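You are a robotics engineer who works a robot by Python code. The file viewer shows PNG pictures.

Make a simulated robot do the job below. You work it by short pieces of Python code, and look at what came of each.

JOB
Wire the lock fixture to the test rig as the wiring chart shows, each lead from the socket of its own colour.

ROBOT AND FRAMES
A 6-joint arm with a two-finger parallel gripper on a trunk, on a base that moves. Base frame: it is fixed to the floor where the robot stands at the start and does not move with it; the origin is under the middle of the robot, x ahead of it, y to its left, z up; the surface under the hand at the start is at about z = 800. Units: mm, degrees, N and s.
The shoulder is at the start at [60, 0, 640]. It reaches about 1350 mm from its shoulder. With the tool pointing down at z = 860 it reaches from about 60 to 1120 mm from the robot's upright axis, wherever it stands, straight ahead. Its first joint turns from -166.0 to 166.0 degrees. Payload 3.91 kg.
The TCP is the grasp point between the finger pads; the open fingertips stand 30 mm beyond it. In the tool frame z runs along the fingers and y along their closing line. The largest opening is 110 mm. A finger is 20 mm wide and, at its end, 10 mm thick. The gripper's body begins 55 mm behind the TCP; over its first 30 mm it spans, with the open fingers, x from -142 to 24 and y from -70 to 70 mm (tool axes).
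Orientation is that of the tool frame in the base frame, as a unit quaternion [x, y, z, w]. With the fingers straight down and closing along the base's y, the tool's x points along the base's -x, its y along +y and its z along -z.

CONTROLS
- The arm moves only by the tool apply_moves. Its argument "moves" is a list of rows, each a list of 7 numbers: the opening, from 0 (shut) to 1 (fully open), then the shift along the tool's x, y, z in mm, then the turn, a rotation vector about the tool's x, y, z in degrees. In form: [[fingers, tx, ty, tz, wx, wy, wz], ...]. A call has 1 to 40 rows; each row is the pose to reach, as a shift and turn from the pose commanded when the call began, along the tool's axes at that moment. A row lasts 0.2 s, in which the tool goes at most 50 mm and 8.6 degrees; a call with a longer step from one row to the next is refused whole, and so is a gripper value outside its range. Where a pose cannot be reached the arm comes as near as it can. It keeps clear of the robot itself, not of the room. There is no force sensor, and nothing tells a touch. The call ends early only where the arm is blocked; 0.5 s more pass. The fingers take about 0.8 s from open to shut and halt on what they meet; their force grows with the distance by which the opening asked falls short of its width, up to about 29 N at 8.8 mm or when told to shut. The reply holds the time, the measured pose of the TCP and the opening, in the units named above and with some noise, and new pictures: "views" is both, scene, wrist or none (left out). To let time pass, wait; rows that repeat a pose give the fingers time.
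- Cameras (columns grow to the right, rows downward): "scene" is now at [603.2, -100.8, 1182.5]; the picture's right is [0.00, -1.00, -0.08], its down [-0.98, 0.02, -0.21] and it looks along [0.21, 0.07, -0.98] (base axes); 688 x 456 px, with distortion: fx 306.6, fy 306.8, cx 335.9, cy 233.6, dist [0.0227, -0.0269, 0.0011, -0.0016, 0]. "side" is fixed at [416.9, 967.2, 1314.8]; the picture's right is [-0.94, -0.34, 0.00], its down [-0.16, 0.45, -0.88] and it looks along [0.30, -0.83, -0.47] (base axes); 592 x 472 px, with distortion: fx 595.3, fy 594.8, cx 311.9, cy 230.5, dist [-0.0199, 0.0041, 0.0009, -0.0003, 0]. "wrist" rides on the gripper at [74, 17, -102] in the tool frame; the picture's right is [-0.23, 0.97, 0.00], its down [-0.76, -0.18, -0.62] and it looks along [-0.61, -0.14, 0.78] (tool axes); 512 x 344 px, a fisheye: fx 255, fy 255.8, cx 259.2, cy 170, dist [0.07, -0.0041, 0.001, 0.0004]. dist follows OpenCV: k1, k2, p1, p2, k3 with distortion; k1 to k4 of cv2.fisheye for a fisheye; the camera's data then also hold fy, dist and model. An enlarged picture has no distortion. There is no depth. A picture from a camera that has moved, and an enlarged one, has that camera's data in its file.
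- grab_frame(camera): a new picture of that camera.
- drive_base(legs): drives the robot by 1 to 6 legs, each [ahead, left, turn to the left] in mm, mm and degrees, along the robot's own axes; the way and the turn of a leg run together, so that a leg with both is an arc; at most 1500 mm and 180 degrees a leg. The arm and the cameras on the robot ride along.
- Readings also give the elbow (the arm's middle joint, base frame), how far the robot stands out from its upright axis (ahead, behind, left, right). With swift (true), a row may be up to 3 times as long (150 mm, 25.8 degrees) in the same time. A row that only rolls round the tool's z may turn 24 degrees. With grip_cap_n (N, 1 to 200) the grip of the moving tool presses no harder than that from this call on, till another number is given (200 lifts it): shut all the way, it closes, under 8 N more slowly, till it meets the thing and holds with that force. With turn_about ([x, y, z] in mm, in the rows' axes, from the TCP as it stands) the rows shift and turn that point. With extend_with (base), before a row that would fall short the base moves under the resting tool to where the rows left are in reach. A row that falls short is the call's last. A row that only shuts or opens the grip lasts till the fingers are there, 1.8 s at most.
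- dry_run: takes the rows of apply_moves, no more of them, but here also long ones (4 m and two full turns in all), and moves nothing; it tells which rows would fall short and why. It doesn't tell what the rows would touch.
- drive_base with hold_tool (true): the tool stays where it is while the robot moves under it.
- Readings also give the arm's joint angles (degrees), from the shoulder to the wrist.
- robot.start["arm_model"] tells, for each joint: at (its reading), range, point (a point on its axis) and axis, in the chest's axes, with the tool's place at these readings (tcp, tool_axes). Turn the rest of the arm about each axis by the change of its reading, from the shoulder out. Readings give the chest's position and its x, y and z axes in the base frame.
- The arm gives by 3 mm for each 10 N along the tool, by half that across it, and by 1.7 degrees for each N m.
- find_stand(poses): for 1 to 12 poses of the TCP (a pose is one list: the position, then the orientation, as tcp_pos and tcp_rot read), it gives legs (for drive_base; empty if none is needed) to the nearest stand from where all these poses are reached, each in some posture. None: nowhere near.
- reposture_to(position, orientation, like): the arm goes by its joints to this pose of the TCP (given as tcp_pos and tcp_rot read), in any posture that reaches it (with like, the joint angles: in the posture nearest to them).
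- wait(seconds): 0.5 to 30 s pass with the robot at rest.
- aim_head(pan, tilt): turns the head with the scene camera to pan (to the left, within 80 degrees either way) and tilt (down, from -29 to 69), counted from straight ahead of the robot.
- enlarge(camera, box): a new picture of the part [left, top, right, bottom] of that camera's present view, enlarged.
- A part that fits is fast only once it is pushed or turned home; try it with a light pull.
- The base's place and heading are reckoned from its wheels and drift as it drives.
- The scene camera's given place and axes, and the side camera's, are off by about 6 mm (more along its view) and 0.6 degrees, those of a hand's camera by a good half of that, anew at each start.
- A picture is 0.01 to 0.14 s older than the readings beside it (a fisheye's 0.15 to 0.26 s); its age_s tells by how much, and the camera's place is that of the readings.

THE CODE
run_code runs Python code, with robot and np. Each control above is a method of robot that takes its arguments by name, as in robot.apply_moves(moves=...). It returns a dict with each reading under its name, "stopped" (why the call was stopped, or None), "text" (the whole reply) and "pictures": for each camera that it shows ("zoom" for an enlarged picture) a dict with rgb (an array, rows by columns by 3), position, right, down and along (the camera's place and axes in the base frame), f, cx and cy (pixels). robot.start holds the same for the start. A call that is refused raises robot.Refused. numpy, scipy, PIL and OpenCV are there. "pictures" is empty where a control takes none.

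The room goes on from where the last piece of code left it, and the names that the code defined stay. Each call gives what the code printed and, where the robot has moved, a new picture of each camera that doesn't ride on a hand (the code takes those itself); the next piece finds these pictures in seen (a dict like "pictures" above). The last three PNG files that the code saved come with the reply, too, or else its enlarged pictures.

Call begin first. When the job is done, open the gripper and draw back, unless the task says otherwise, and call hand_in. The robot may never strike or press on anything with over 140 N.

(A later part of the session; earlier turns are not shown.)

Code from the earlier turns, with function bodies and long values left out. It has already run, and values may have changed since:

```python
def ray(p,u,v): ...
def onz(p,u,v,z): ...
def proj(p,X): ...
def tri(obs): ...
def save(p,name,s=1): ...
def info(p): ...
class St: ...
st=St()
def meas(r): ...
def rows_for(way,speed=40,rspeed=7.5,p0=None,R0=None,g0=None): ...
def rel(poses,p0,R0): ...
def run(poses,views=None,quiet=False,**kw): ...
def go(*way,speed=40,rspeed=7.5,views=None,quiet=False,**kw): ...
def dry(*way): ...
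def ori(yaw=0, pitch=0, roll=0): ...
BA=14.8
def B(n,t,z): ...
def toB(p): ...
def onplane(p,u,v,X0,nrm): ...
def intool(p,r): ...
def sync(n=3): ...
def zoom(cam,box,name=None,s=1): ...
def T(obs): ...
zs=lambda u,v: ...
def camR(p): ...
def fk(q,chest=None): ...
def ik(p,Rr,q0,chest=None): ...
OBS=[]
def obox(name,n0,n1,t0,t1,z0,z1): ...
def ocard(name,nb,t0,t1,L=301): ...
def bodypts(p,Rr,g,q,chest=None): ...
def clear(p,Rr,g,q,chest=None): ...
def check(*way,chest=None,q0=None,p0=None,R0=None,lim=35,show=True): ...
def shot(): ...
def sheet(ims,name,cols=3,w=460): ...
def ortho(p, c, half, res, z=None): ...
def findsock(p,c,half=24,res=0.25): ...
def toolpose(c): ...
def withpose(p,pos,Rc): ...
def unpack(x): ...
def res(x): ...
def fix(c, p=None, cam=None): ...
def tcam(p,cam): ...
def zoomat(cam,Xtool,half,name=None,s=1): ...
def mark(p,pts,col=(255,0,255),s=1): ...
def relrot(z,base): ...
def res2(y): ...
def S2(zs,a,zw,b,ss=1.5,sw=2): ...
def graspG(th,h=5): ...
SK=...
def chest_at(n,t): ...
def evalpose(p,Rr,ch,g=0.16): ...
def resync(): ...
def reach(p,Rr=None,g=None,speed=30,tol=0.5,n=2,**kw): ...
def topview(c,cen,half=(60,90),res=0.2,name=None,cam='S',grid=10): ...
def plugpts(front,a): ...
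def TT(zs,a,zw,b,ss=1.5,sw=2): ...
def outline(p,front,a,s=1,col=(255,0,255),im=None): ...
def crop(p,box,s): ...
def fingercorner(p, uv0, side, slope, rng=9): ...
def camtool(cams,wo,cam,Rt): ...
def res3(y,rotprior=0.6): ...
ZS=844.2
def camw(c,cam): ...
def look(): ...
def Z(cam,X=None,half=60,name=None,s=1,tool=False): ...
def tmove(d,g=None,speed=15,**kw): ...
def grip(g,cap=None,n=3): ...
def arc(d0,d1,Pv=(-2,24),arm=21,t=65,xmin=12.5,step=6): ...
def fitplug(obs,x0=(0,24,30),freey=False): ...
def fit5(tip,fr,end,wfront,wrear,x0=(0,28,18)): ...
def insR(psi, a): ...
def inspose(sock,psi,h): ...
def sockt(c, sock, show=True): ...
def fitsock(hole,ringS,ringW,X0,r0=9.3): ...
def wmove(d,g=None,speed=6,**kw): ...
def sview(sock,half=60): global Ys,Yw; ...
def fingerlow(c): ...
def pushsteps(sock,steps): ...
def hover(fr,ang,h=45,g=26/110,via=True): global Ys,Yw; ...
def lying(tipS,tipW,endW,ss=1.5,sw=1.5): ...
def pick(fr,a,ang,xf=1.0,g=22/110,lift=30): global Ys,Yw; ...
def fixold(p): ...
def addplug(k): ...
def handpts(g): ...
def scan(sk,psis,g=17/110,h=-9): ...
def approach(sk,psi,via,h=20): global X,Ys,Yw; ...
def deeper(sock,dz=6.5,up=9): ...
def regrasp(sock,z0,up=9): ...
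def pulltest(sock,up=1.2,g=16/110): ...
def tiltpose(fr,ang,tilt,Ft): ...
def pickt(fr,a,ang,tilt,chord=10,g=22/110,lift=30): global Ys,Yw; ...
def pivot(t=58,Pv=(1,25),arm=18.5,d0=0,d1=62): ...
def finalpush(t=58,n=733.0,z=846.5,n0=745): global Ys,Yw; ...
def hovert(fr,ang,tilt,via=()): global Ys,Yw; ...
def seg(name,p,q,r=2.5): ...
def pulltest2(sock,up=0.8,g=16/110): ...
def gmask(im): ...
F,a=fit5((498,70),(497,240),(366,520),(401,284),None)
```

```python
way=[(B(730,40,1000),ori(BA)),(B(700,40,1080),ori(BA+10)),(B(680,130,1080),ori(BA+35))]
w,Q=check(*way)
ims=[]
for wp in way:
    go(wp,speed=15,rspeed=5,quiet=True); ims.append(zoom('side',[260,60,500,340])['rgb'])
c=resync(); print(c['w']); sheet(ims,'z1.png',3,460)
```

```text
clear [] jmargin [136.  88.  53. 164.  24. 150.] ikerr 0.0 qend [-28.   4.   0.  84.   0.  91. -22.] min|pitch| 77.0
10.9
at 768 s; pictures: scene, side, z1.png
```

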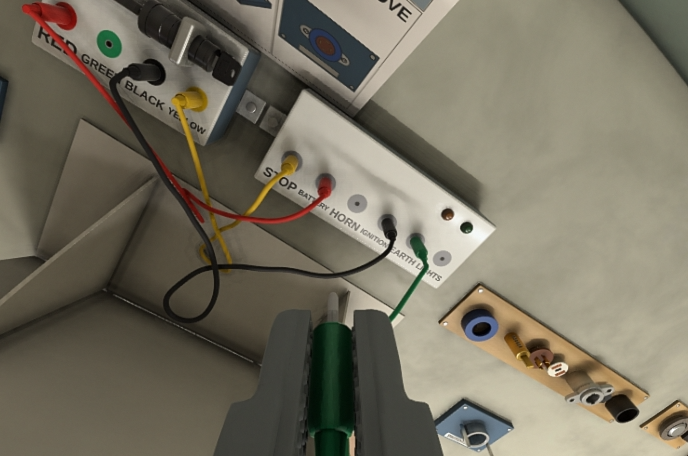

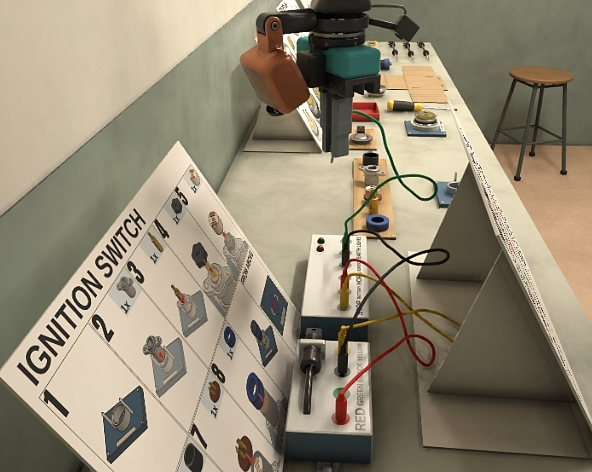

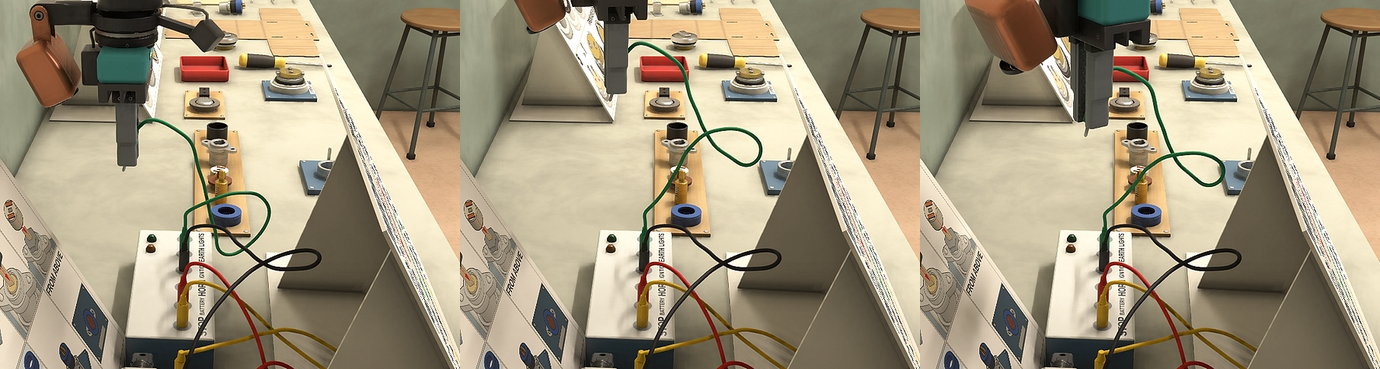

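```python
pG,RG=inspose(SK['G'],72,110); print(toB(pG))
way=[(B(668,200,1055),ori(BA+50)),(B(662,265,1030),ori(BA+64,-6))]
w,Q=check(*way,(pG,RG))
ims=[]
for wp in way:
    go(wp,speed=12,rspeed=5,quiet=True); ims.append(zoom('side',[260,100,500,380])['rgb'])
c=resync(); print(c['w']); sheet(ims,'z1.png',2,560)
```

```text
[662.94 336.67 996.84]
clear [] jmargin [116.  88.  61. 154.  18. 133.] ikerr 0.0 qend [-48.  14.   0.  81. -10.  97. -39.] min|pitch| 89.0
10.9
at 773 s; pictures: scene, side, z1.png
```

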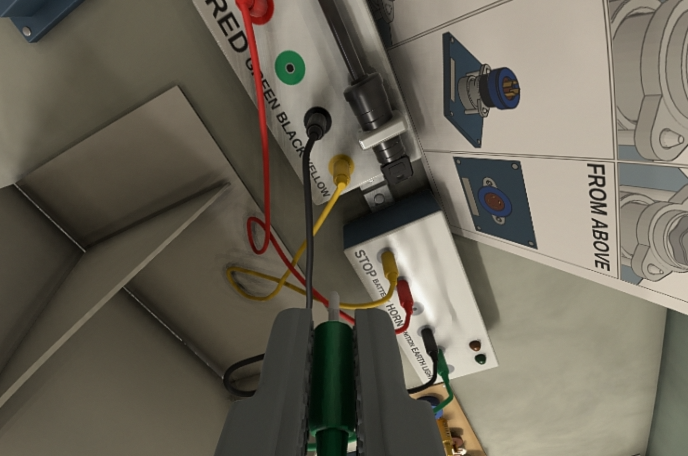

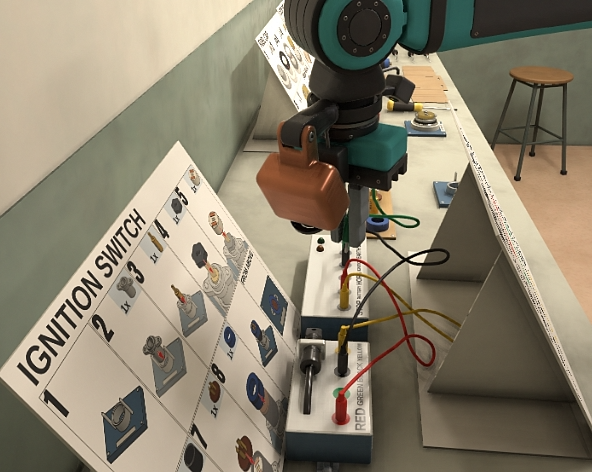

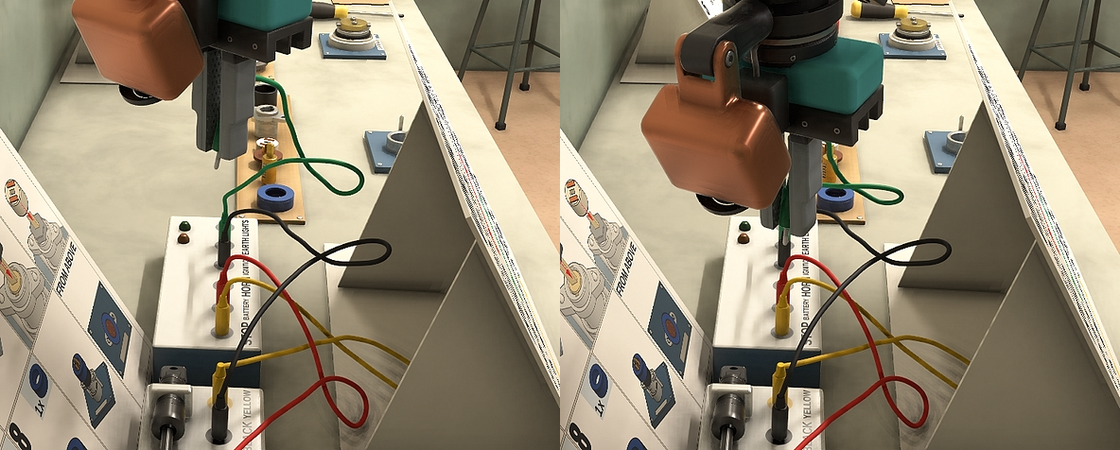

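```python
p2,_=inspose(SK['G'],72,45); p2=p2+B(4,0,0)
w,Q=check((pG,RG),(p2,RG))
go((pG,RG),speed=10,rspeed=4,quiet=True); z1=zoom('side',[260,150,500,430]); resync()
go((p2,RG),speed=8,quiet=True); z2=zoom('side',[260,150,500,430]); c=resync(); print(c['w'],toB(st.p))
sheet([z1['rgb'],z2['rgb']],'z1.png',2,560); save(c['wrist'],'z3.png',1.6)
Ys=Z('scene',[-2,0,25],90,tool=True); save(outline(Ys['tool'],st.F,st.a,1.2),'z2.png')
```

```text
clear [('finger-plugR', 26), ('finger-plugK', 30)] jmargin [116.  93.  60. 154.  18. 133.] ikerr 0.0 qend [-48.  15.   0.  87. -10.  91. -38.] min|pitch| 91.0
10.9 [666.69 337.16 932.17]
at 778 s; pictures: scene, side, z1.png, z3.png, z2.png
```

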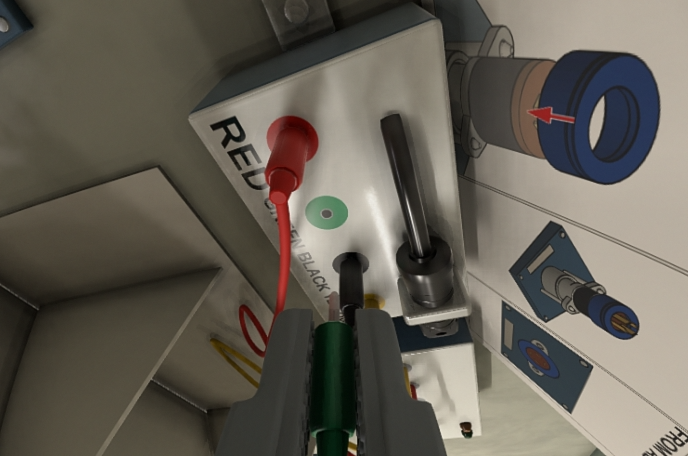

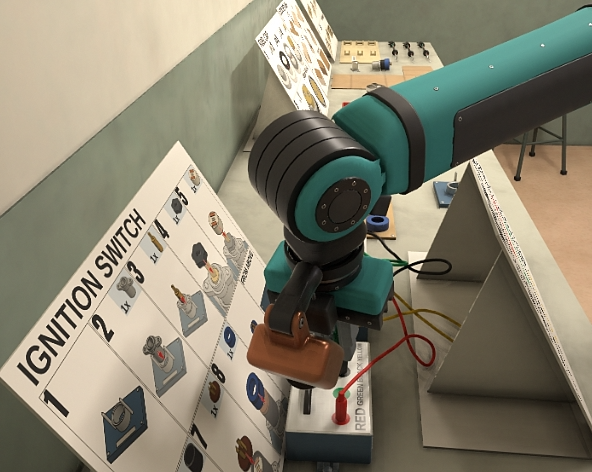

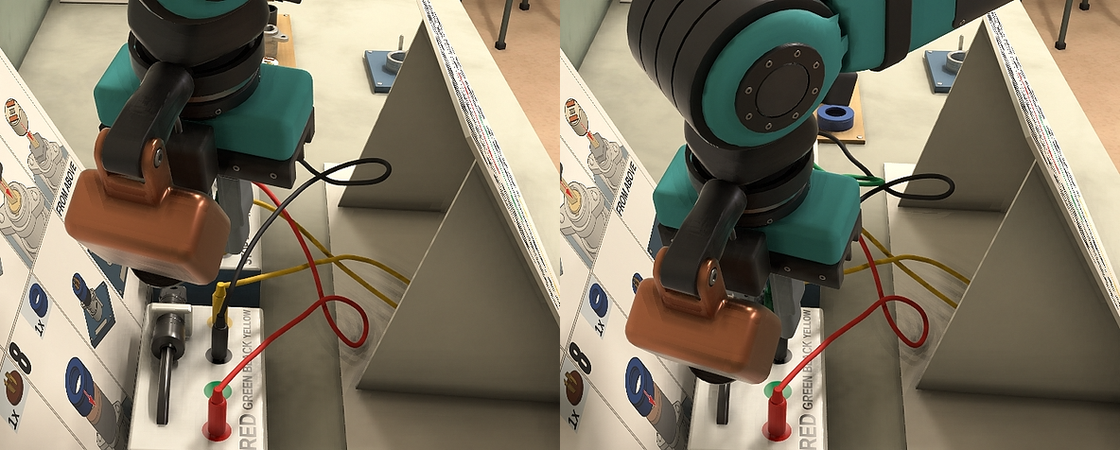

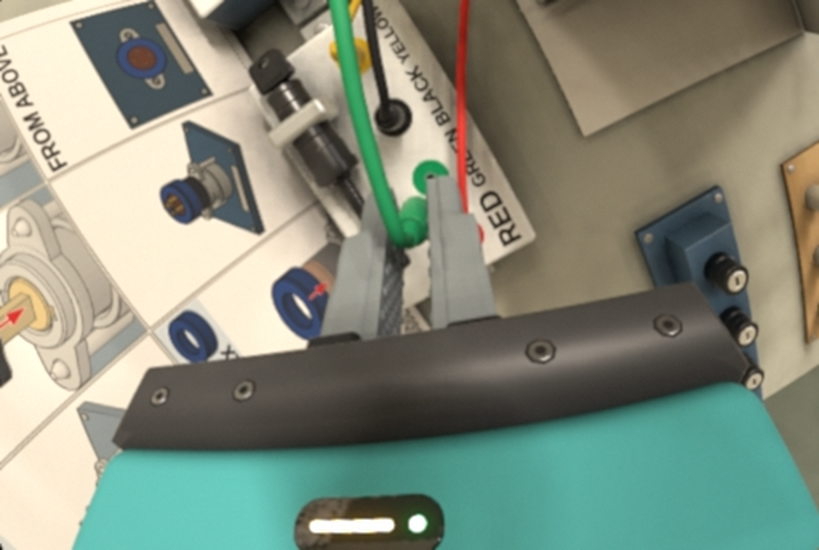

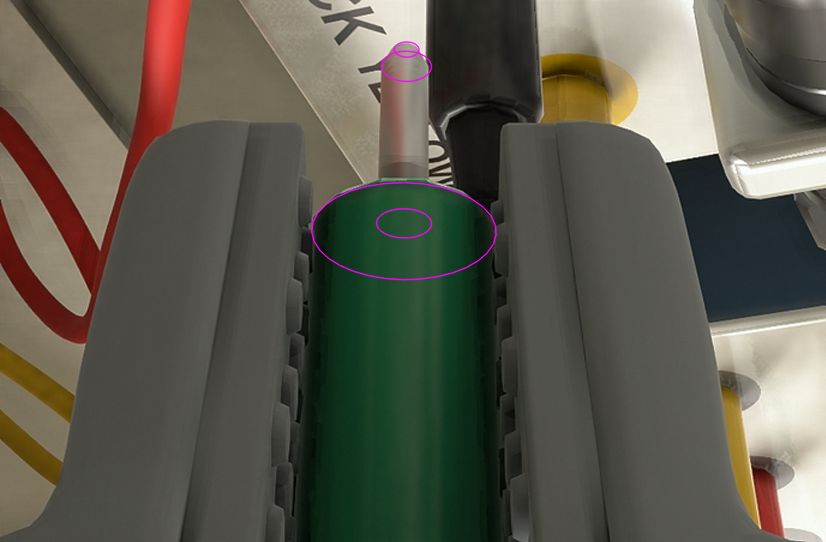

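```python
c=st.c
def rmask(im):
    im=im.astype(int); return (im[...,0]-im[...,1]>55)&(im[...,0]-im[...,2]>55)
mw=rmask(c['W']['rgb']); cw=[]
for v in range(0,135):
    u=np.where(mw[v,275:305])[0]
    if len(u): cw.append((275+u.mean(),v))
ms=rmask(c['S']['rgb'])
for v in range(205,305,12):
    u=np.where(ms[v,272:300])[0]
    if not len(u): continue
    u=272+u.mean()
    best=min((tri([(c['S'],u,v),(c['W'],a_,b_)]) for a_,b_ in cw),key=lambda x:sum(x[1]))
    print(round(u),v,toB(best[0]),best[1],'tool',c['tR'].inv().apply(best[0]-c['tp']),' at z880',toB(onz(c['S'],u,v,880)))
H,names=handpts(11/110); print(H[[n=='finger' for n in names]][:12])
```

```text
281 205 [650.63 350.24 860.35] [0.9, 0.9] tool [-27.55  19.1   66.81]  at z880 [658.68 363.34 880.  ]
282 217 [650.72 348.7  865.55] [0.4, 0.4] tool [-24.7   18.56  62.23]  at z880 [657.19 359.06 880.  ]
284 229 [649.37 344.64 867.24] [0.1, 0.1] tool [-20.12  18.59  61.82]  at z880 [655.59 354.48 880.  ]
285 241 [602.13 266.95 780.92] [0.0, 0.0] tool [ 40.25  39.26 169.74]  at z880 [653.72 349.61 880.  ]
285 253 [647.29 337.79 872.59] [0.0, 0.0] tool [-11.73  18.47  58.72]  at z880 [651.4  344.49 880.  ]
284 265 [628.7  305.63 845.99] [0.0, 0.0] tool [15.56 26.13 94.55]  at z880 [648.72 339.01 880.  ]
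284 277 [618.73 287.97 837.45] [0.0, 0.0] tool [ 32.19  30.13 108.39]  at z880 [645.66 333.16 880.  ]
282 289 [619.1  287.94 846.13] [0.0, 0.0] tool [ 34.57  29.79 100.04]  at z880 [642.17 326.87 880.  ]
280 301 [619.87 288.61 854.75] [0.0, 0.0] tool [36.18 29.3  91.52]  at z880 [638.37 320.03 880.  ]
[[-10.    5.5  29.6   0. ]
 [-10.   14.5  29.6   0. ]
 [-10.    5.5  24.    0. ]
 [-10.   16.   24.    0. ]
 [-10.    5.5  18.    0. ]
 [-10.   16.   18.    0. ]
 [-10.    5.5  12.    0. ]
 [-10.   16.   12.    0. ]
 [-10.    5.5   6.    0. ]
 [-10.   16.    6.    0. ]
 [-10.    5.5   5.    0. ]
 [-10.   21.    5.    0. ]]
at 778 s; pictures: none, as the robot has not moved
```

```python
pa,_=inspose(SK['G'],72,35); pb,_=inspose(SK['G'],72,13); off=RG.apply([0,-8,0])
check((pa+off,RG),(pb+off,RG),(pb,RG))
go((pa+off,RG),speed=6,quiet=True); resync(); go((pb+off,RG),speed=4,quiet=True); c=look(); s1=c['S']['rgb']
resync(); c=reach(pb,RG,speed=3,n=1)
X=B(*SK['G'],ZS+0.6); Ys=Z('scene',X+[0,0,8],80); Yw=Z('wrist',X,45)
save(outline(Ys['tool'],st.F,st.a,1.5),'z2.png'); save(outline(Yw['tool'],st.F,st.a,1.5),'z3.png'); save(s1,'z1.png')
```

```text
clear [('finger-tail', 11), ('finger-cyltop', 14), ('finger-plugR', 14), ('finger-cyl', 15), ('finger-plugK', 15), ('finger-fixture', 24)] jmargin [116.  99.  57. 154.  25. 134.] ikerr 0.0 qend [-48.  15.   0.  90. -10.  88. -37.] min|pitch| 88.0
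at [662.01 337.61 899.55] err [-0.94  0.95 -0.29] grip 10.9
at 784 s; pictures: scene, side, z2.png, z3.png, z1.png
```

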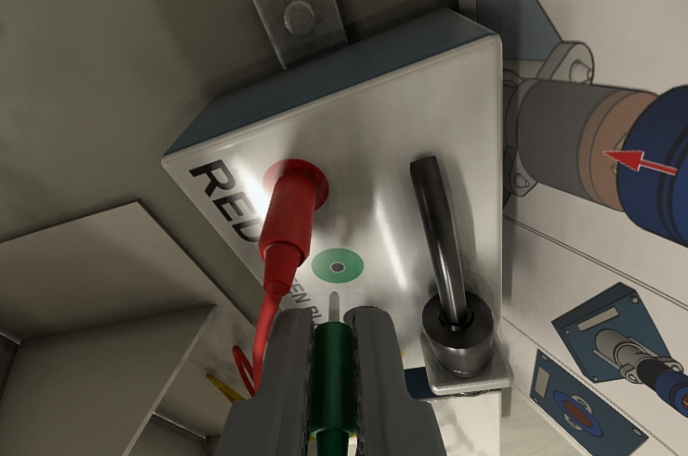

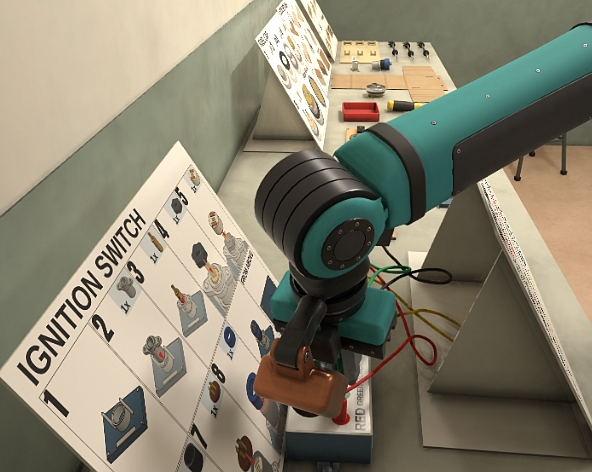

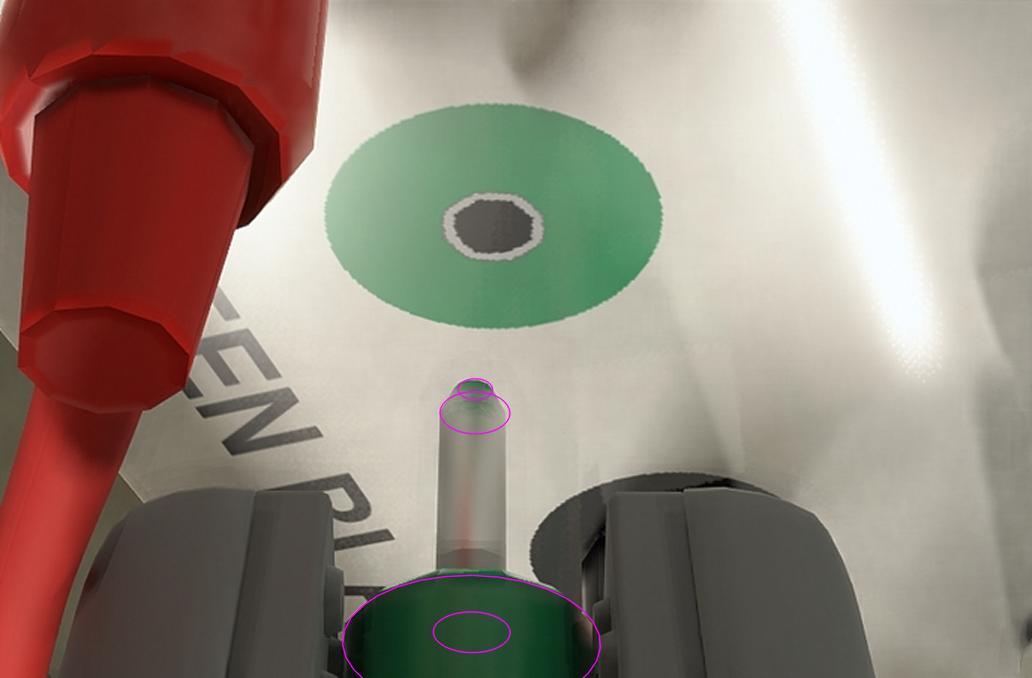

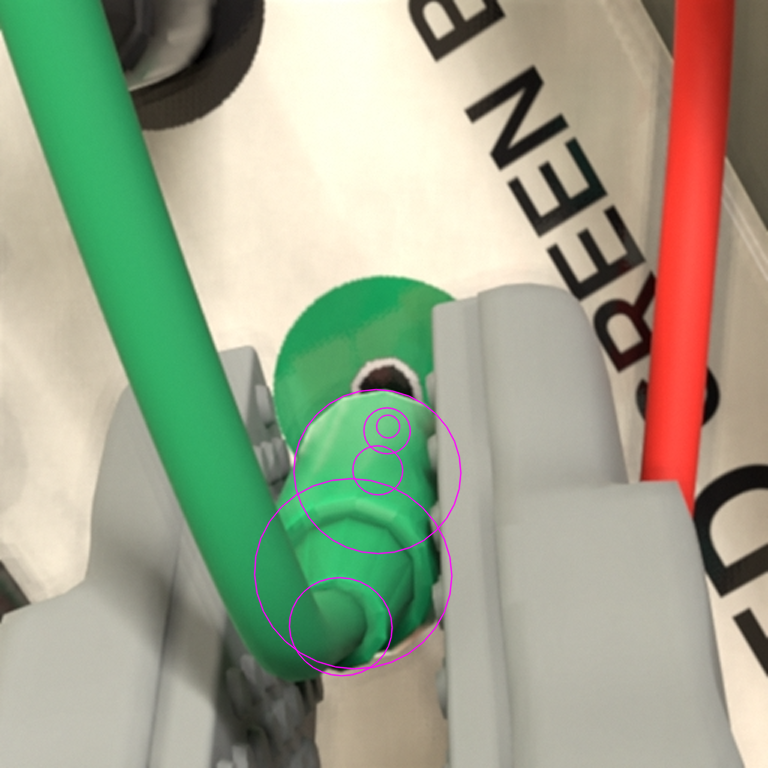

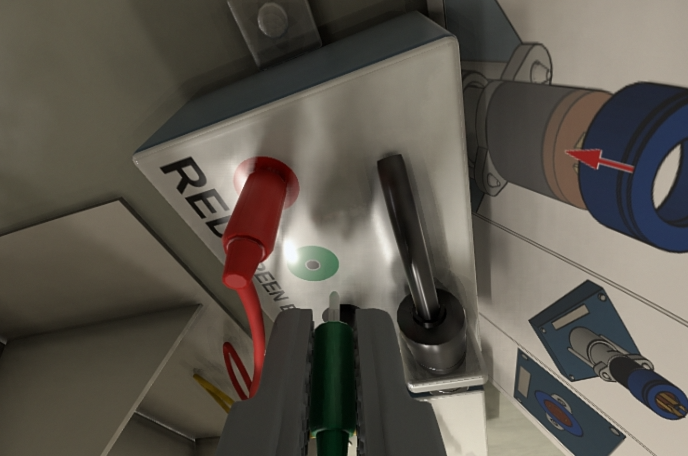

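```python
d=fitsock((493,227),[(325,216),(662,216),(494,103),(494,328)],[(383,276),(274,385),(305,308),(440,291)],X,9.45)
wmove(d+[0,0,2],speed=3); X=sview(SK['G'])
```

```text
socket [660.42 330.47 845.21] r 9.47 res [ 0.1  0.3 -1.7  0.5  1.1 -0.1  0.8  1.5 -0.9  0.2 -1.7 -0.   0.2] 
tip->socket (bench) [  0.69  -0.66 -11.73]
tip (nominal grasp) [660.7  330.   846.88] grip 10.9
at 786 s; pictures: scene, side, z2.png, z3.png
```

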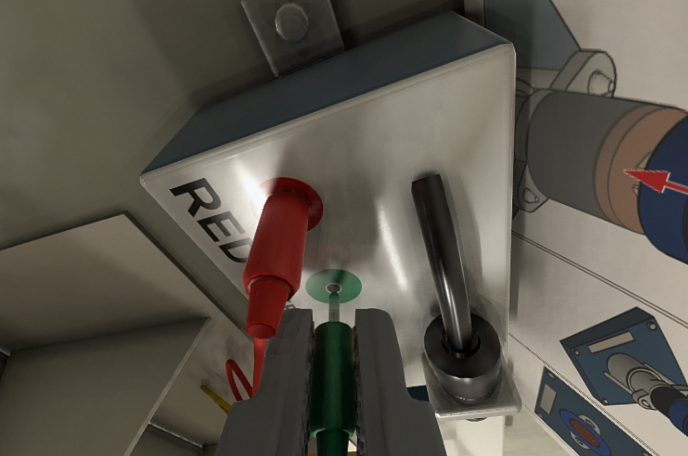

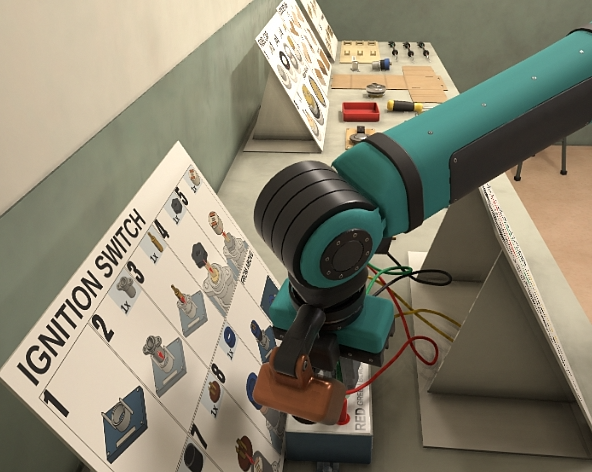

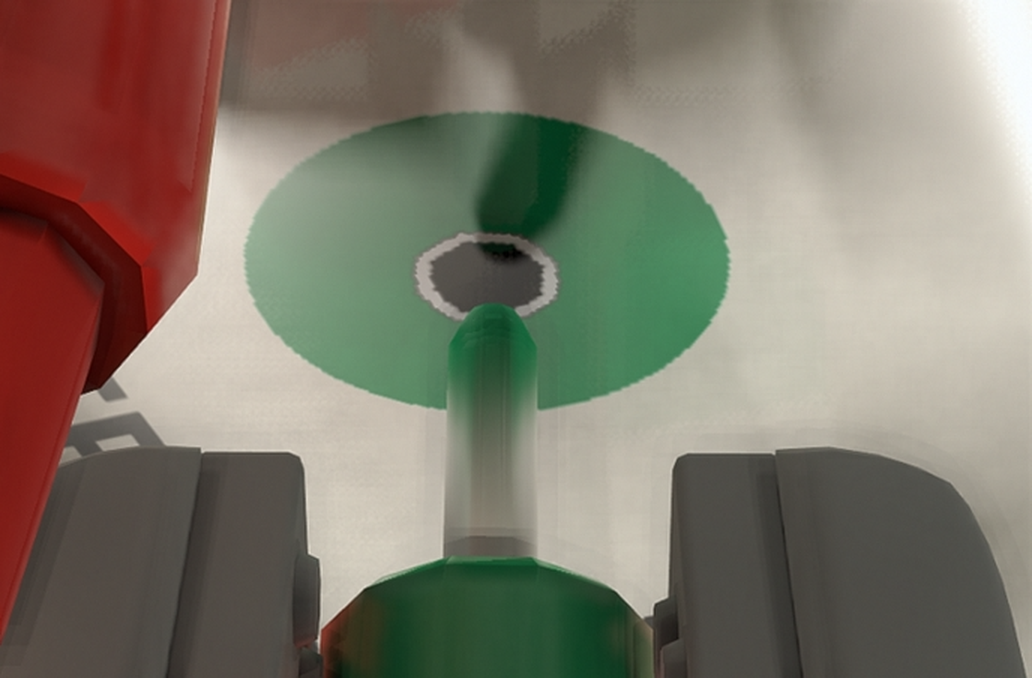

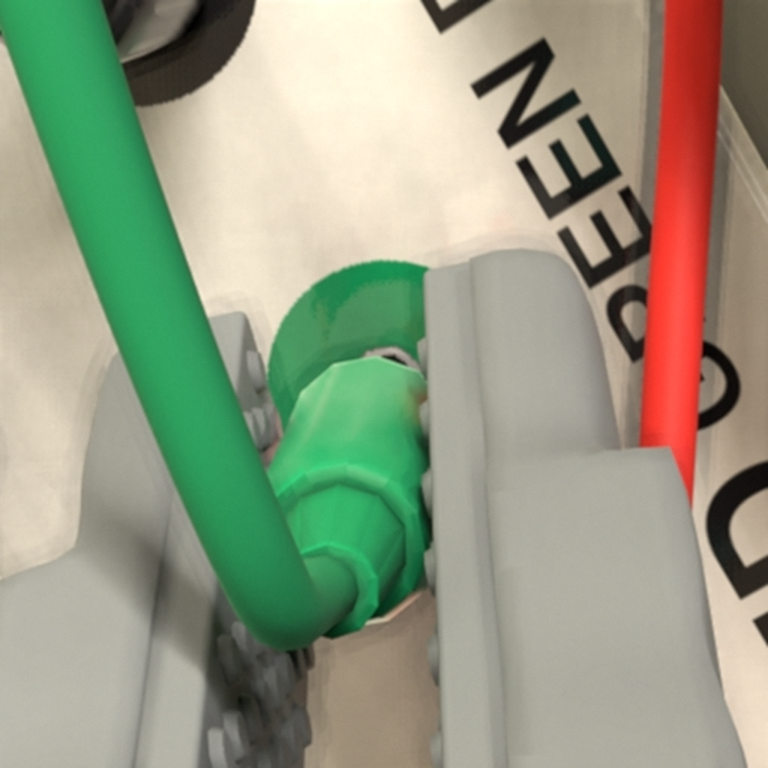

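```python
d=fitsock((487,277),[(245,261),(730,261),(488,111),(305,361),(670,361)],[(385,260),(305,294),(268,372)],X,9.45)
wmove(d*[1,1,0]+[0,0,-0.5],speed=2); X=sview(SK['G']); a0=Ys['rgb']
wmove([0,0,-5.3],speed=1.5); X=sview(SK['G']); print(toB(st.p-st.c['tp']))
sheet([a0,Ys['rgb']],'z2.png',2,600)
```

```text
socket [660.3  330.09 844.85] r 9.50 res [ 0.2 -0.  -1.4  0.7  1.  -0.2  0.8  1.3 -0.2 -0.6  1.1 -0.8 -1.4] 
tip->socket (bench) [-0.4   0.09 -2.03]
tip (nominal grasp) [660.74 329.99 846.88] grip 10.9
tip (nominal grasp) [660.86 330.26 841.49] grip 10.9
[-0.82  0.27 -0.07]
at 789 s; pictures: scene, side, z3.png, z2.png
```

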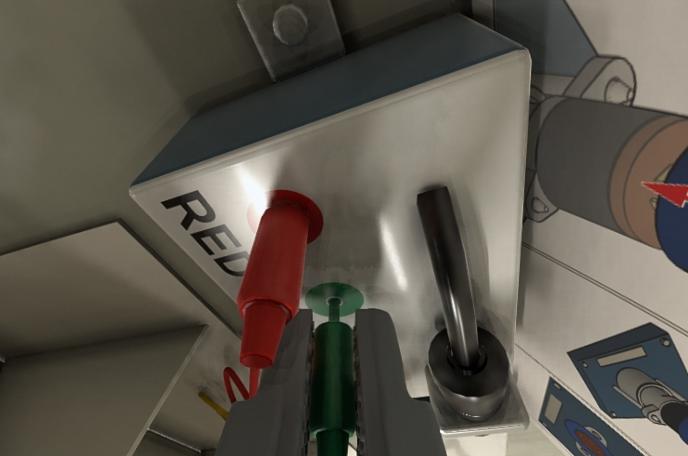

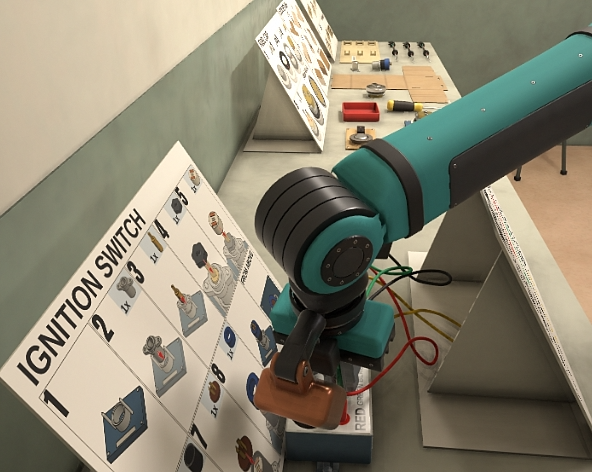

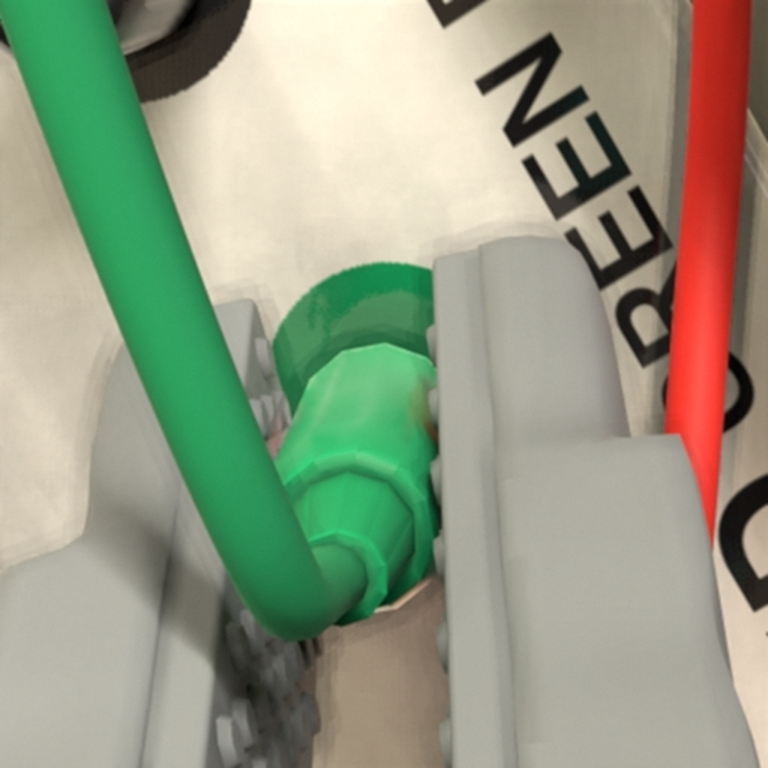

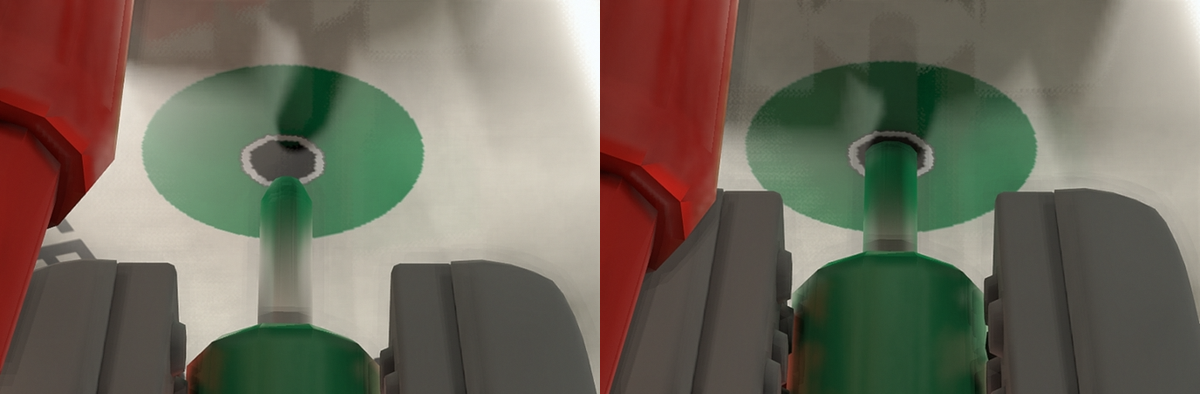

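```python
z0=deeper(SK['G'],6.3); save(z0,'z1.png',1.2); save(st.c['wrist'],'z3.png',1.6)
```

```text
cmd-true [-1.01  0.6  -1.99] finger gap 3.6
at 790 s; pictures: scene, side, z1.png, z3.png
```

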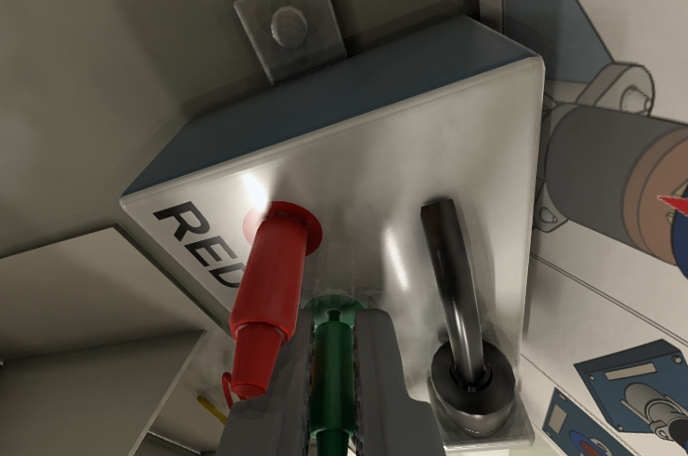

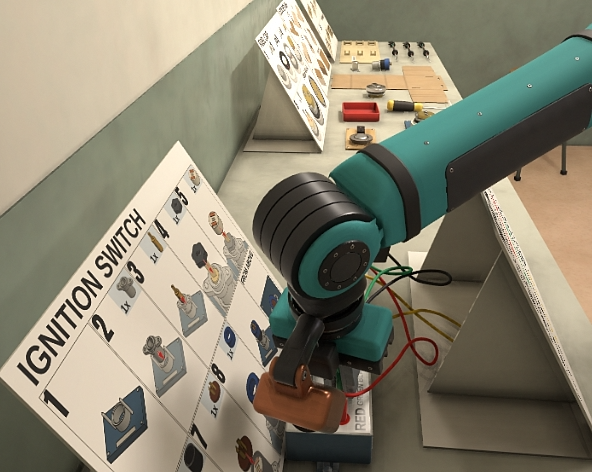

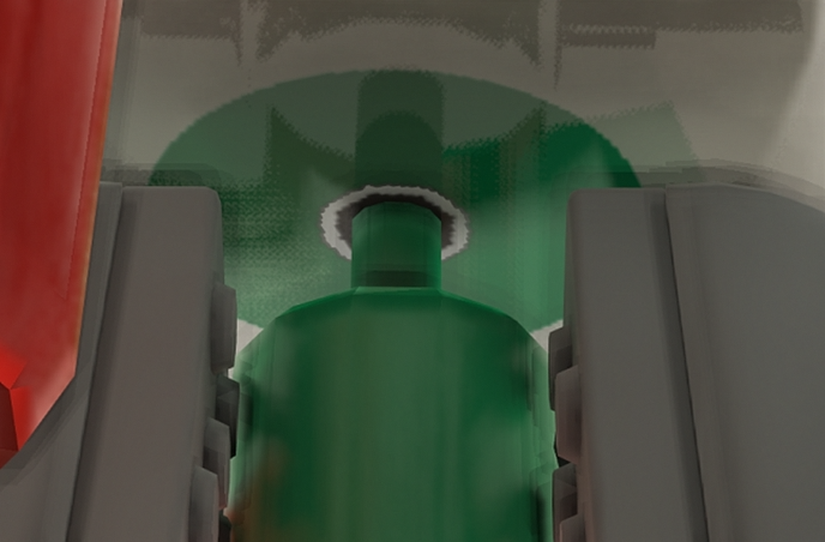

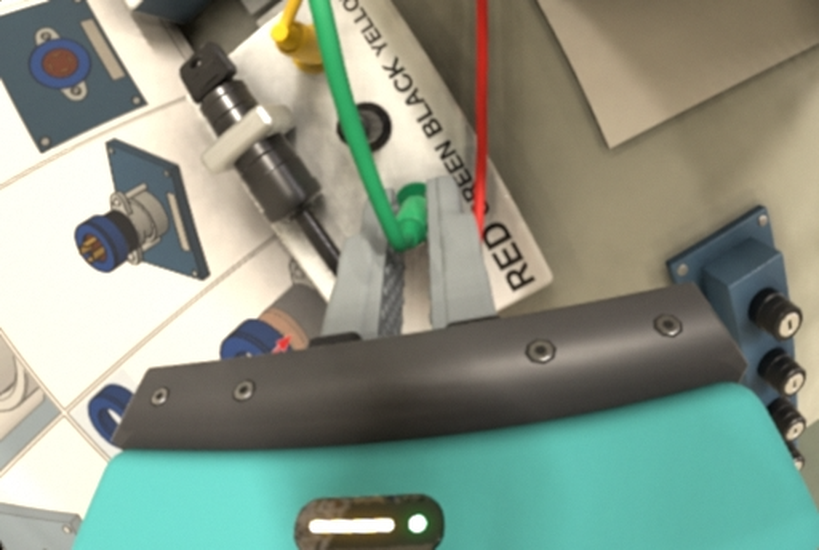

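```python
wmove([0,0,1.2],speed=2); regrasp(SK['G'],z0,8)
```

```text
grip 15.9
grip 10.9
cmd-true [-0.84  0.57  0.66] finger gap 10.3
at 795 s; pictures: scene, side, z2.png
```

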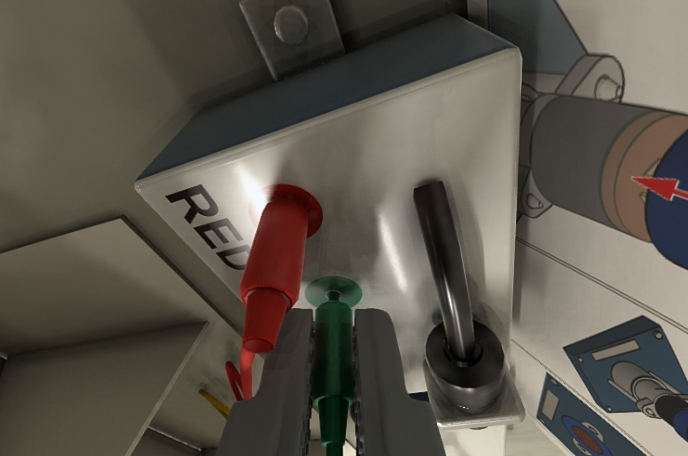

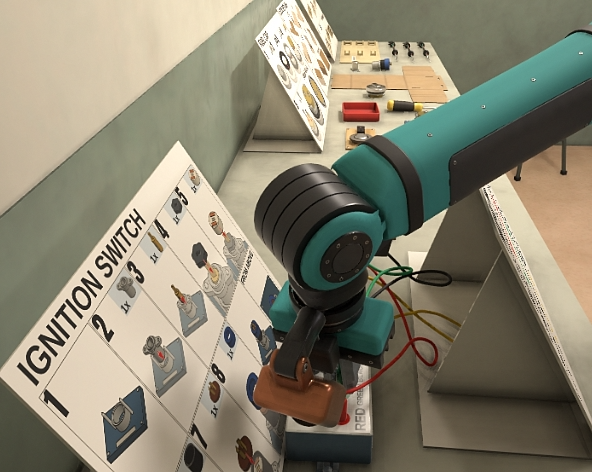

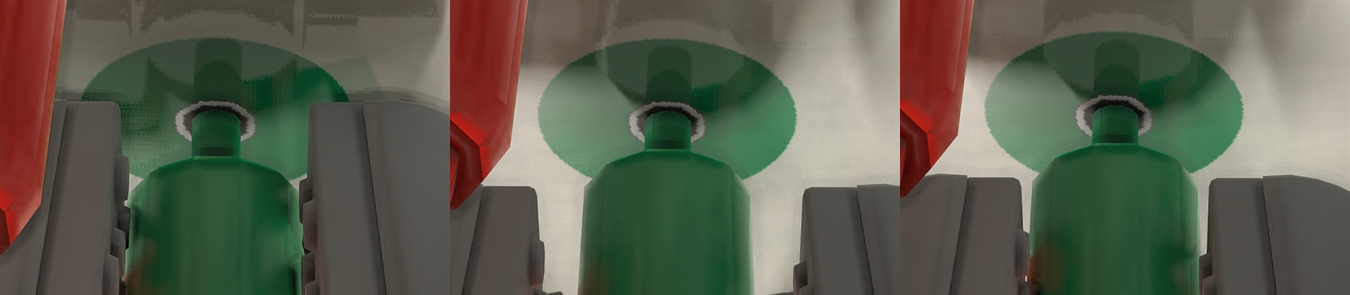

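```python
pushsteps(SK['G'],[6,4,2,1.5])
```

```text
step 6 cmd-true [-0.37  0.36 -2.06] finger gap 7.0 10.7
step 4 cmd-true [-0.67 -0.43 -3.88] finger gap 4.8 10.7
step 2 cmd-true [-0.62 -0.44 -5.89] finger gap 4.8 10.7
step 1.5 cmd-true [-0.6  -0.49 -7.36] finger gap 4.8 10.7
at 800 s; pictures: scene, side, z1.png
```

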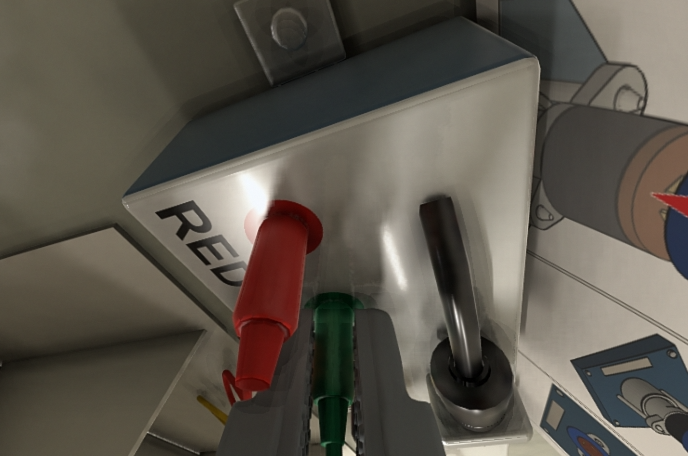

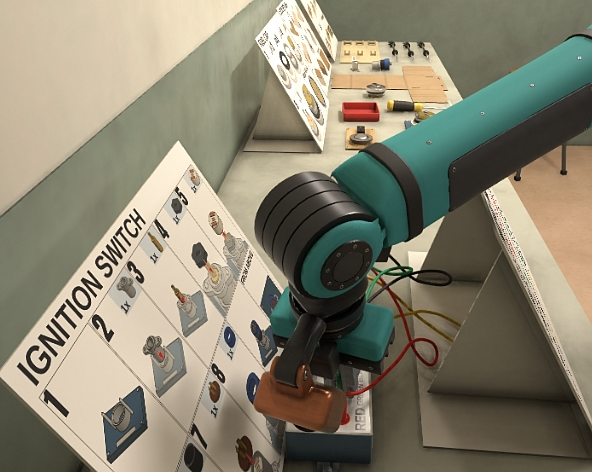

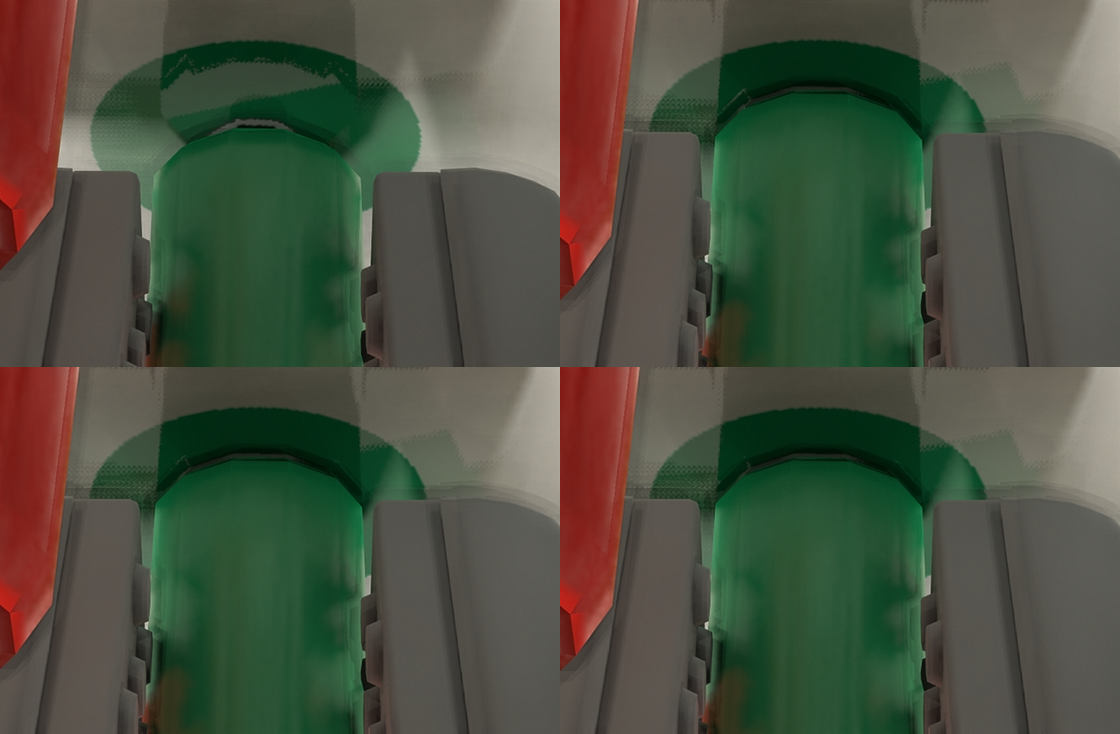

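```python
pulltest2(SK['G'],0.9,16/110)
```

```text
pull: cmd-true [-1.04 -0.14  0.67] finger gap 4.8 -> 5.0
repush: cmd-true [-1.23 -0.7  -6.84] finger gap 4.6
grip 15.6
at 806 s; pictures: scene, side, z1.png
```

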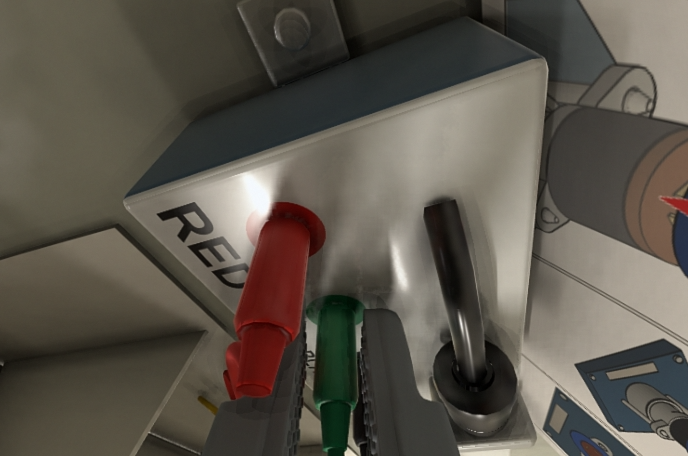

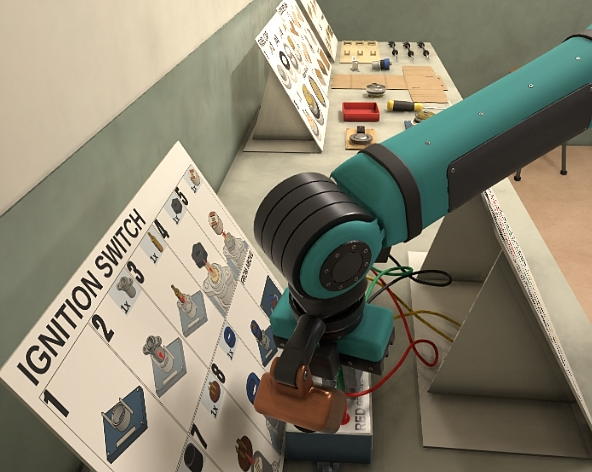

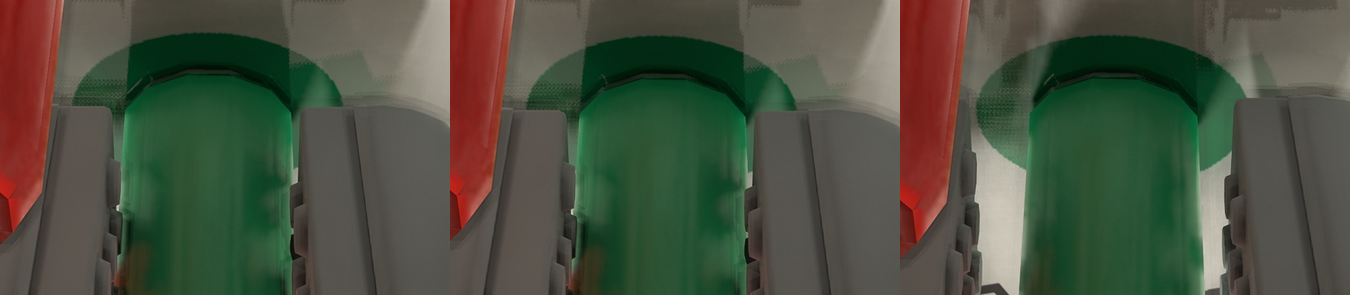

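```python
p0=st.p.copy()
go((p0+[0,0,22],None,None),speed=4,quiet=True); c=look(); s1=c['S']['rgb']; w1=c['W']['rgb']
go((p0+[0,0,50],None,None),speed=6,quiet=True); c=look(); s2=c['S']['rgb']; w2=c['W']['rgb']
sheet([s1,w1,s2,w2],'z1.png',2,600)
```

```text
at 810 s; pictures: scene, side, z1.png
```

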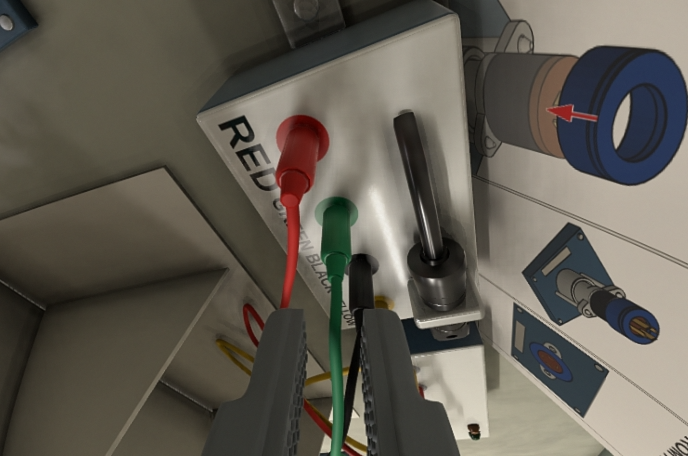

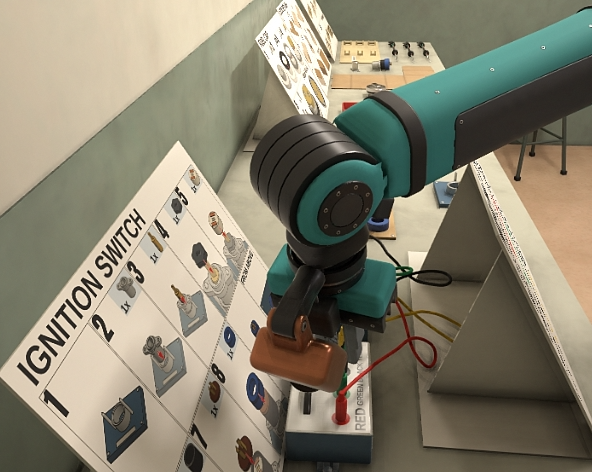

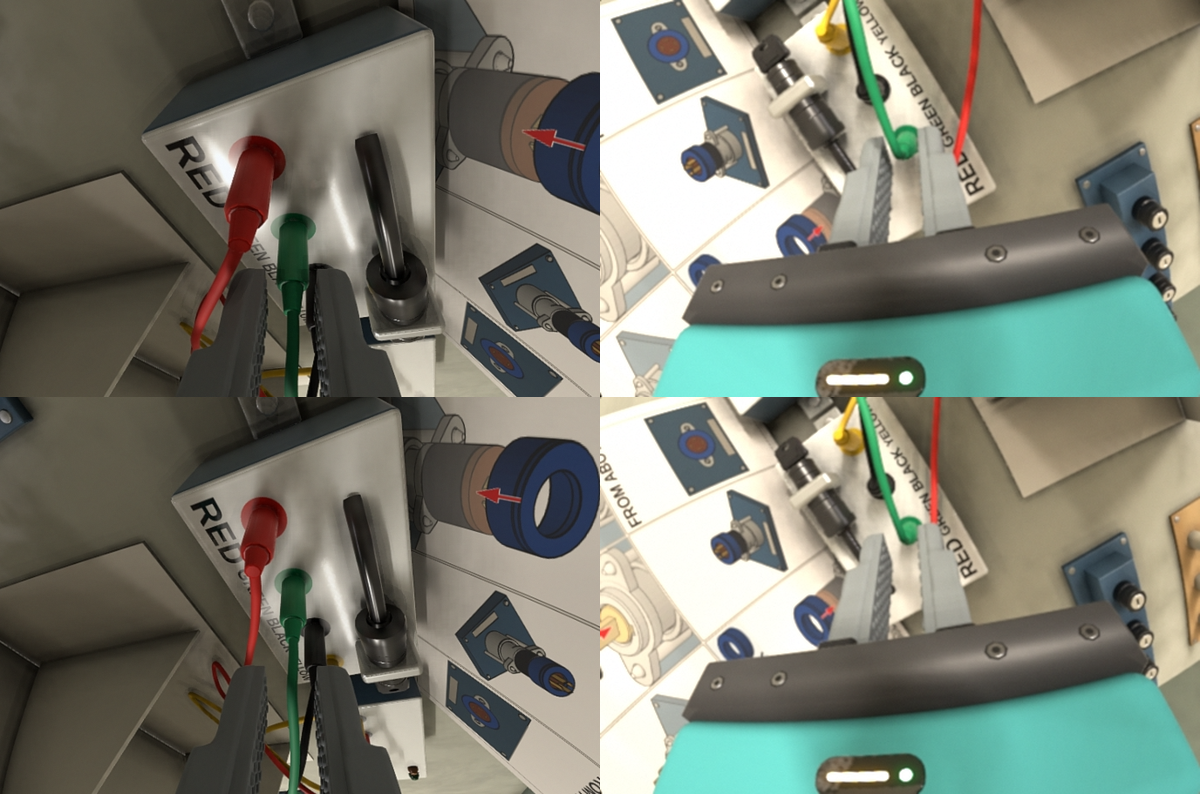

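```python
addplug('G')
go((p0+[0,0,150],None,None),speed=15,quiet=True)
way=[(B(668,315,1030),ori(BA+40),80/110),(B(672,318,1005),ori(BA+22))]
w,Q=check(*way); assert min(list(w.values())+[99])>12
go(*way,speed=15,quiet=True); c=resync()
ims=[Z('scene',B(*SK[k],ZS+10),32)['rgb'] for k in ('R','G','K','Y')]
sheet(ims,'z1.png',2,600)
z=zoom('side',[280,200,480,440],'z2.png',1.6)
```

```text
clear [] jmargin [117.  93.  61. 155.  16. 136.] ikerr 0.0 qend [-43.  10.   0.  86.   0.  84.   6.] min|pitch| 84.0
at 815 s; pictures: scene, side, z1.png, z2.png
```

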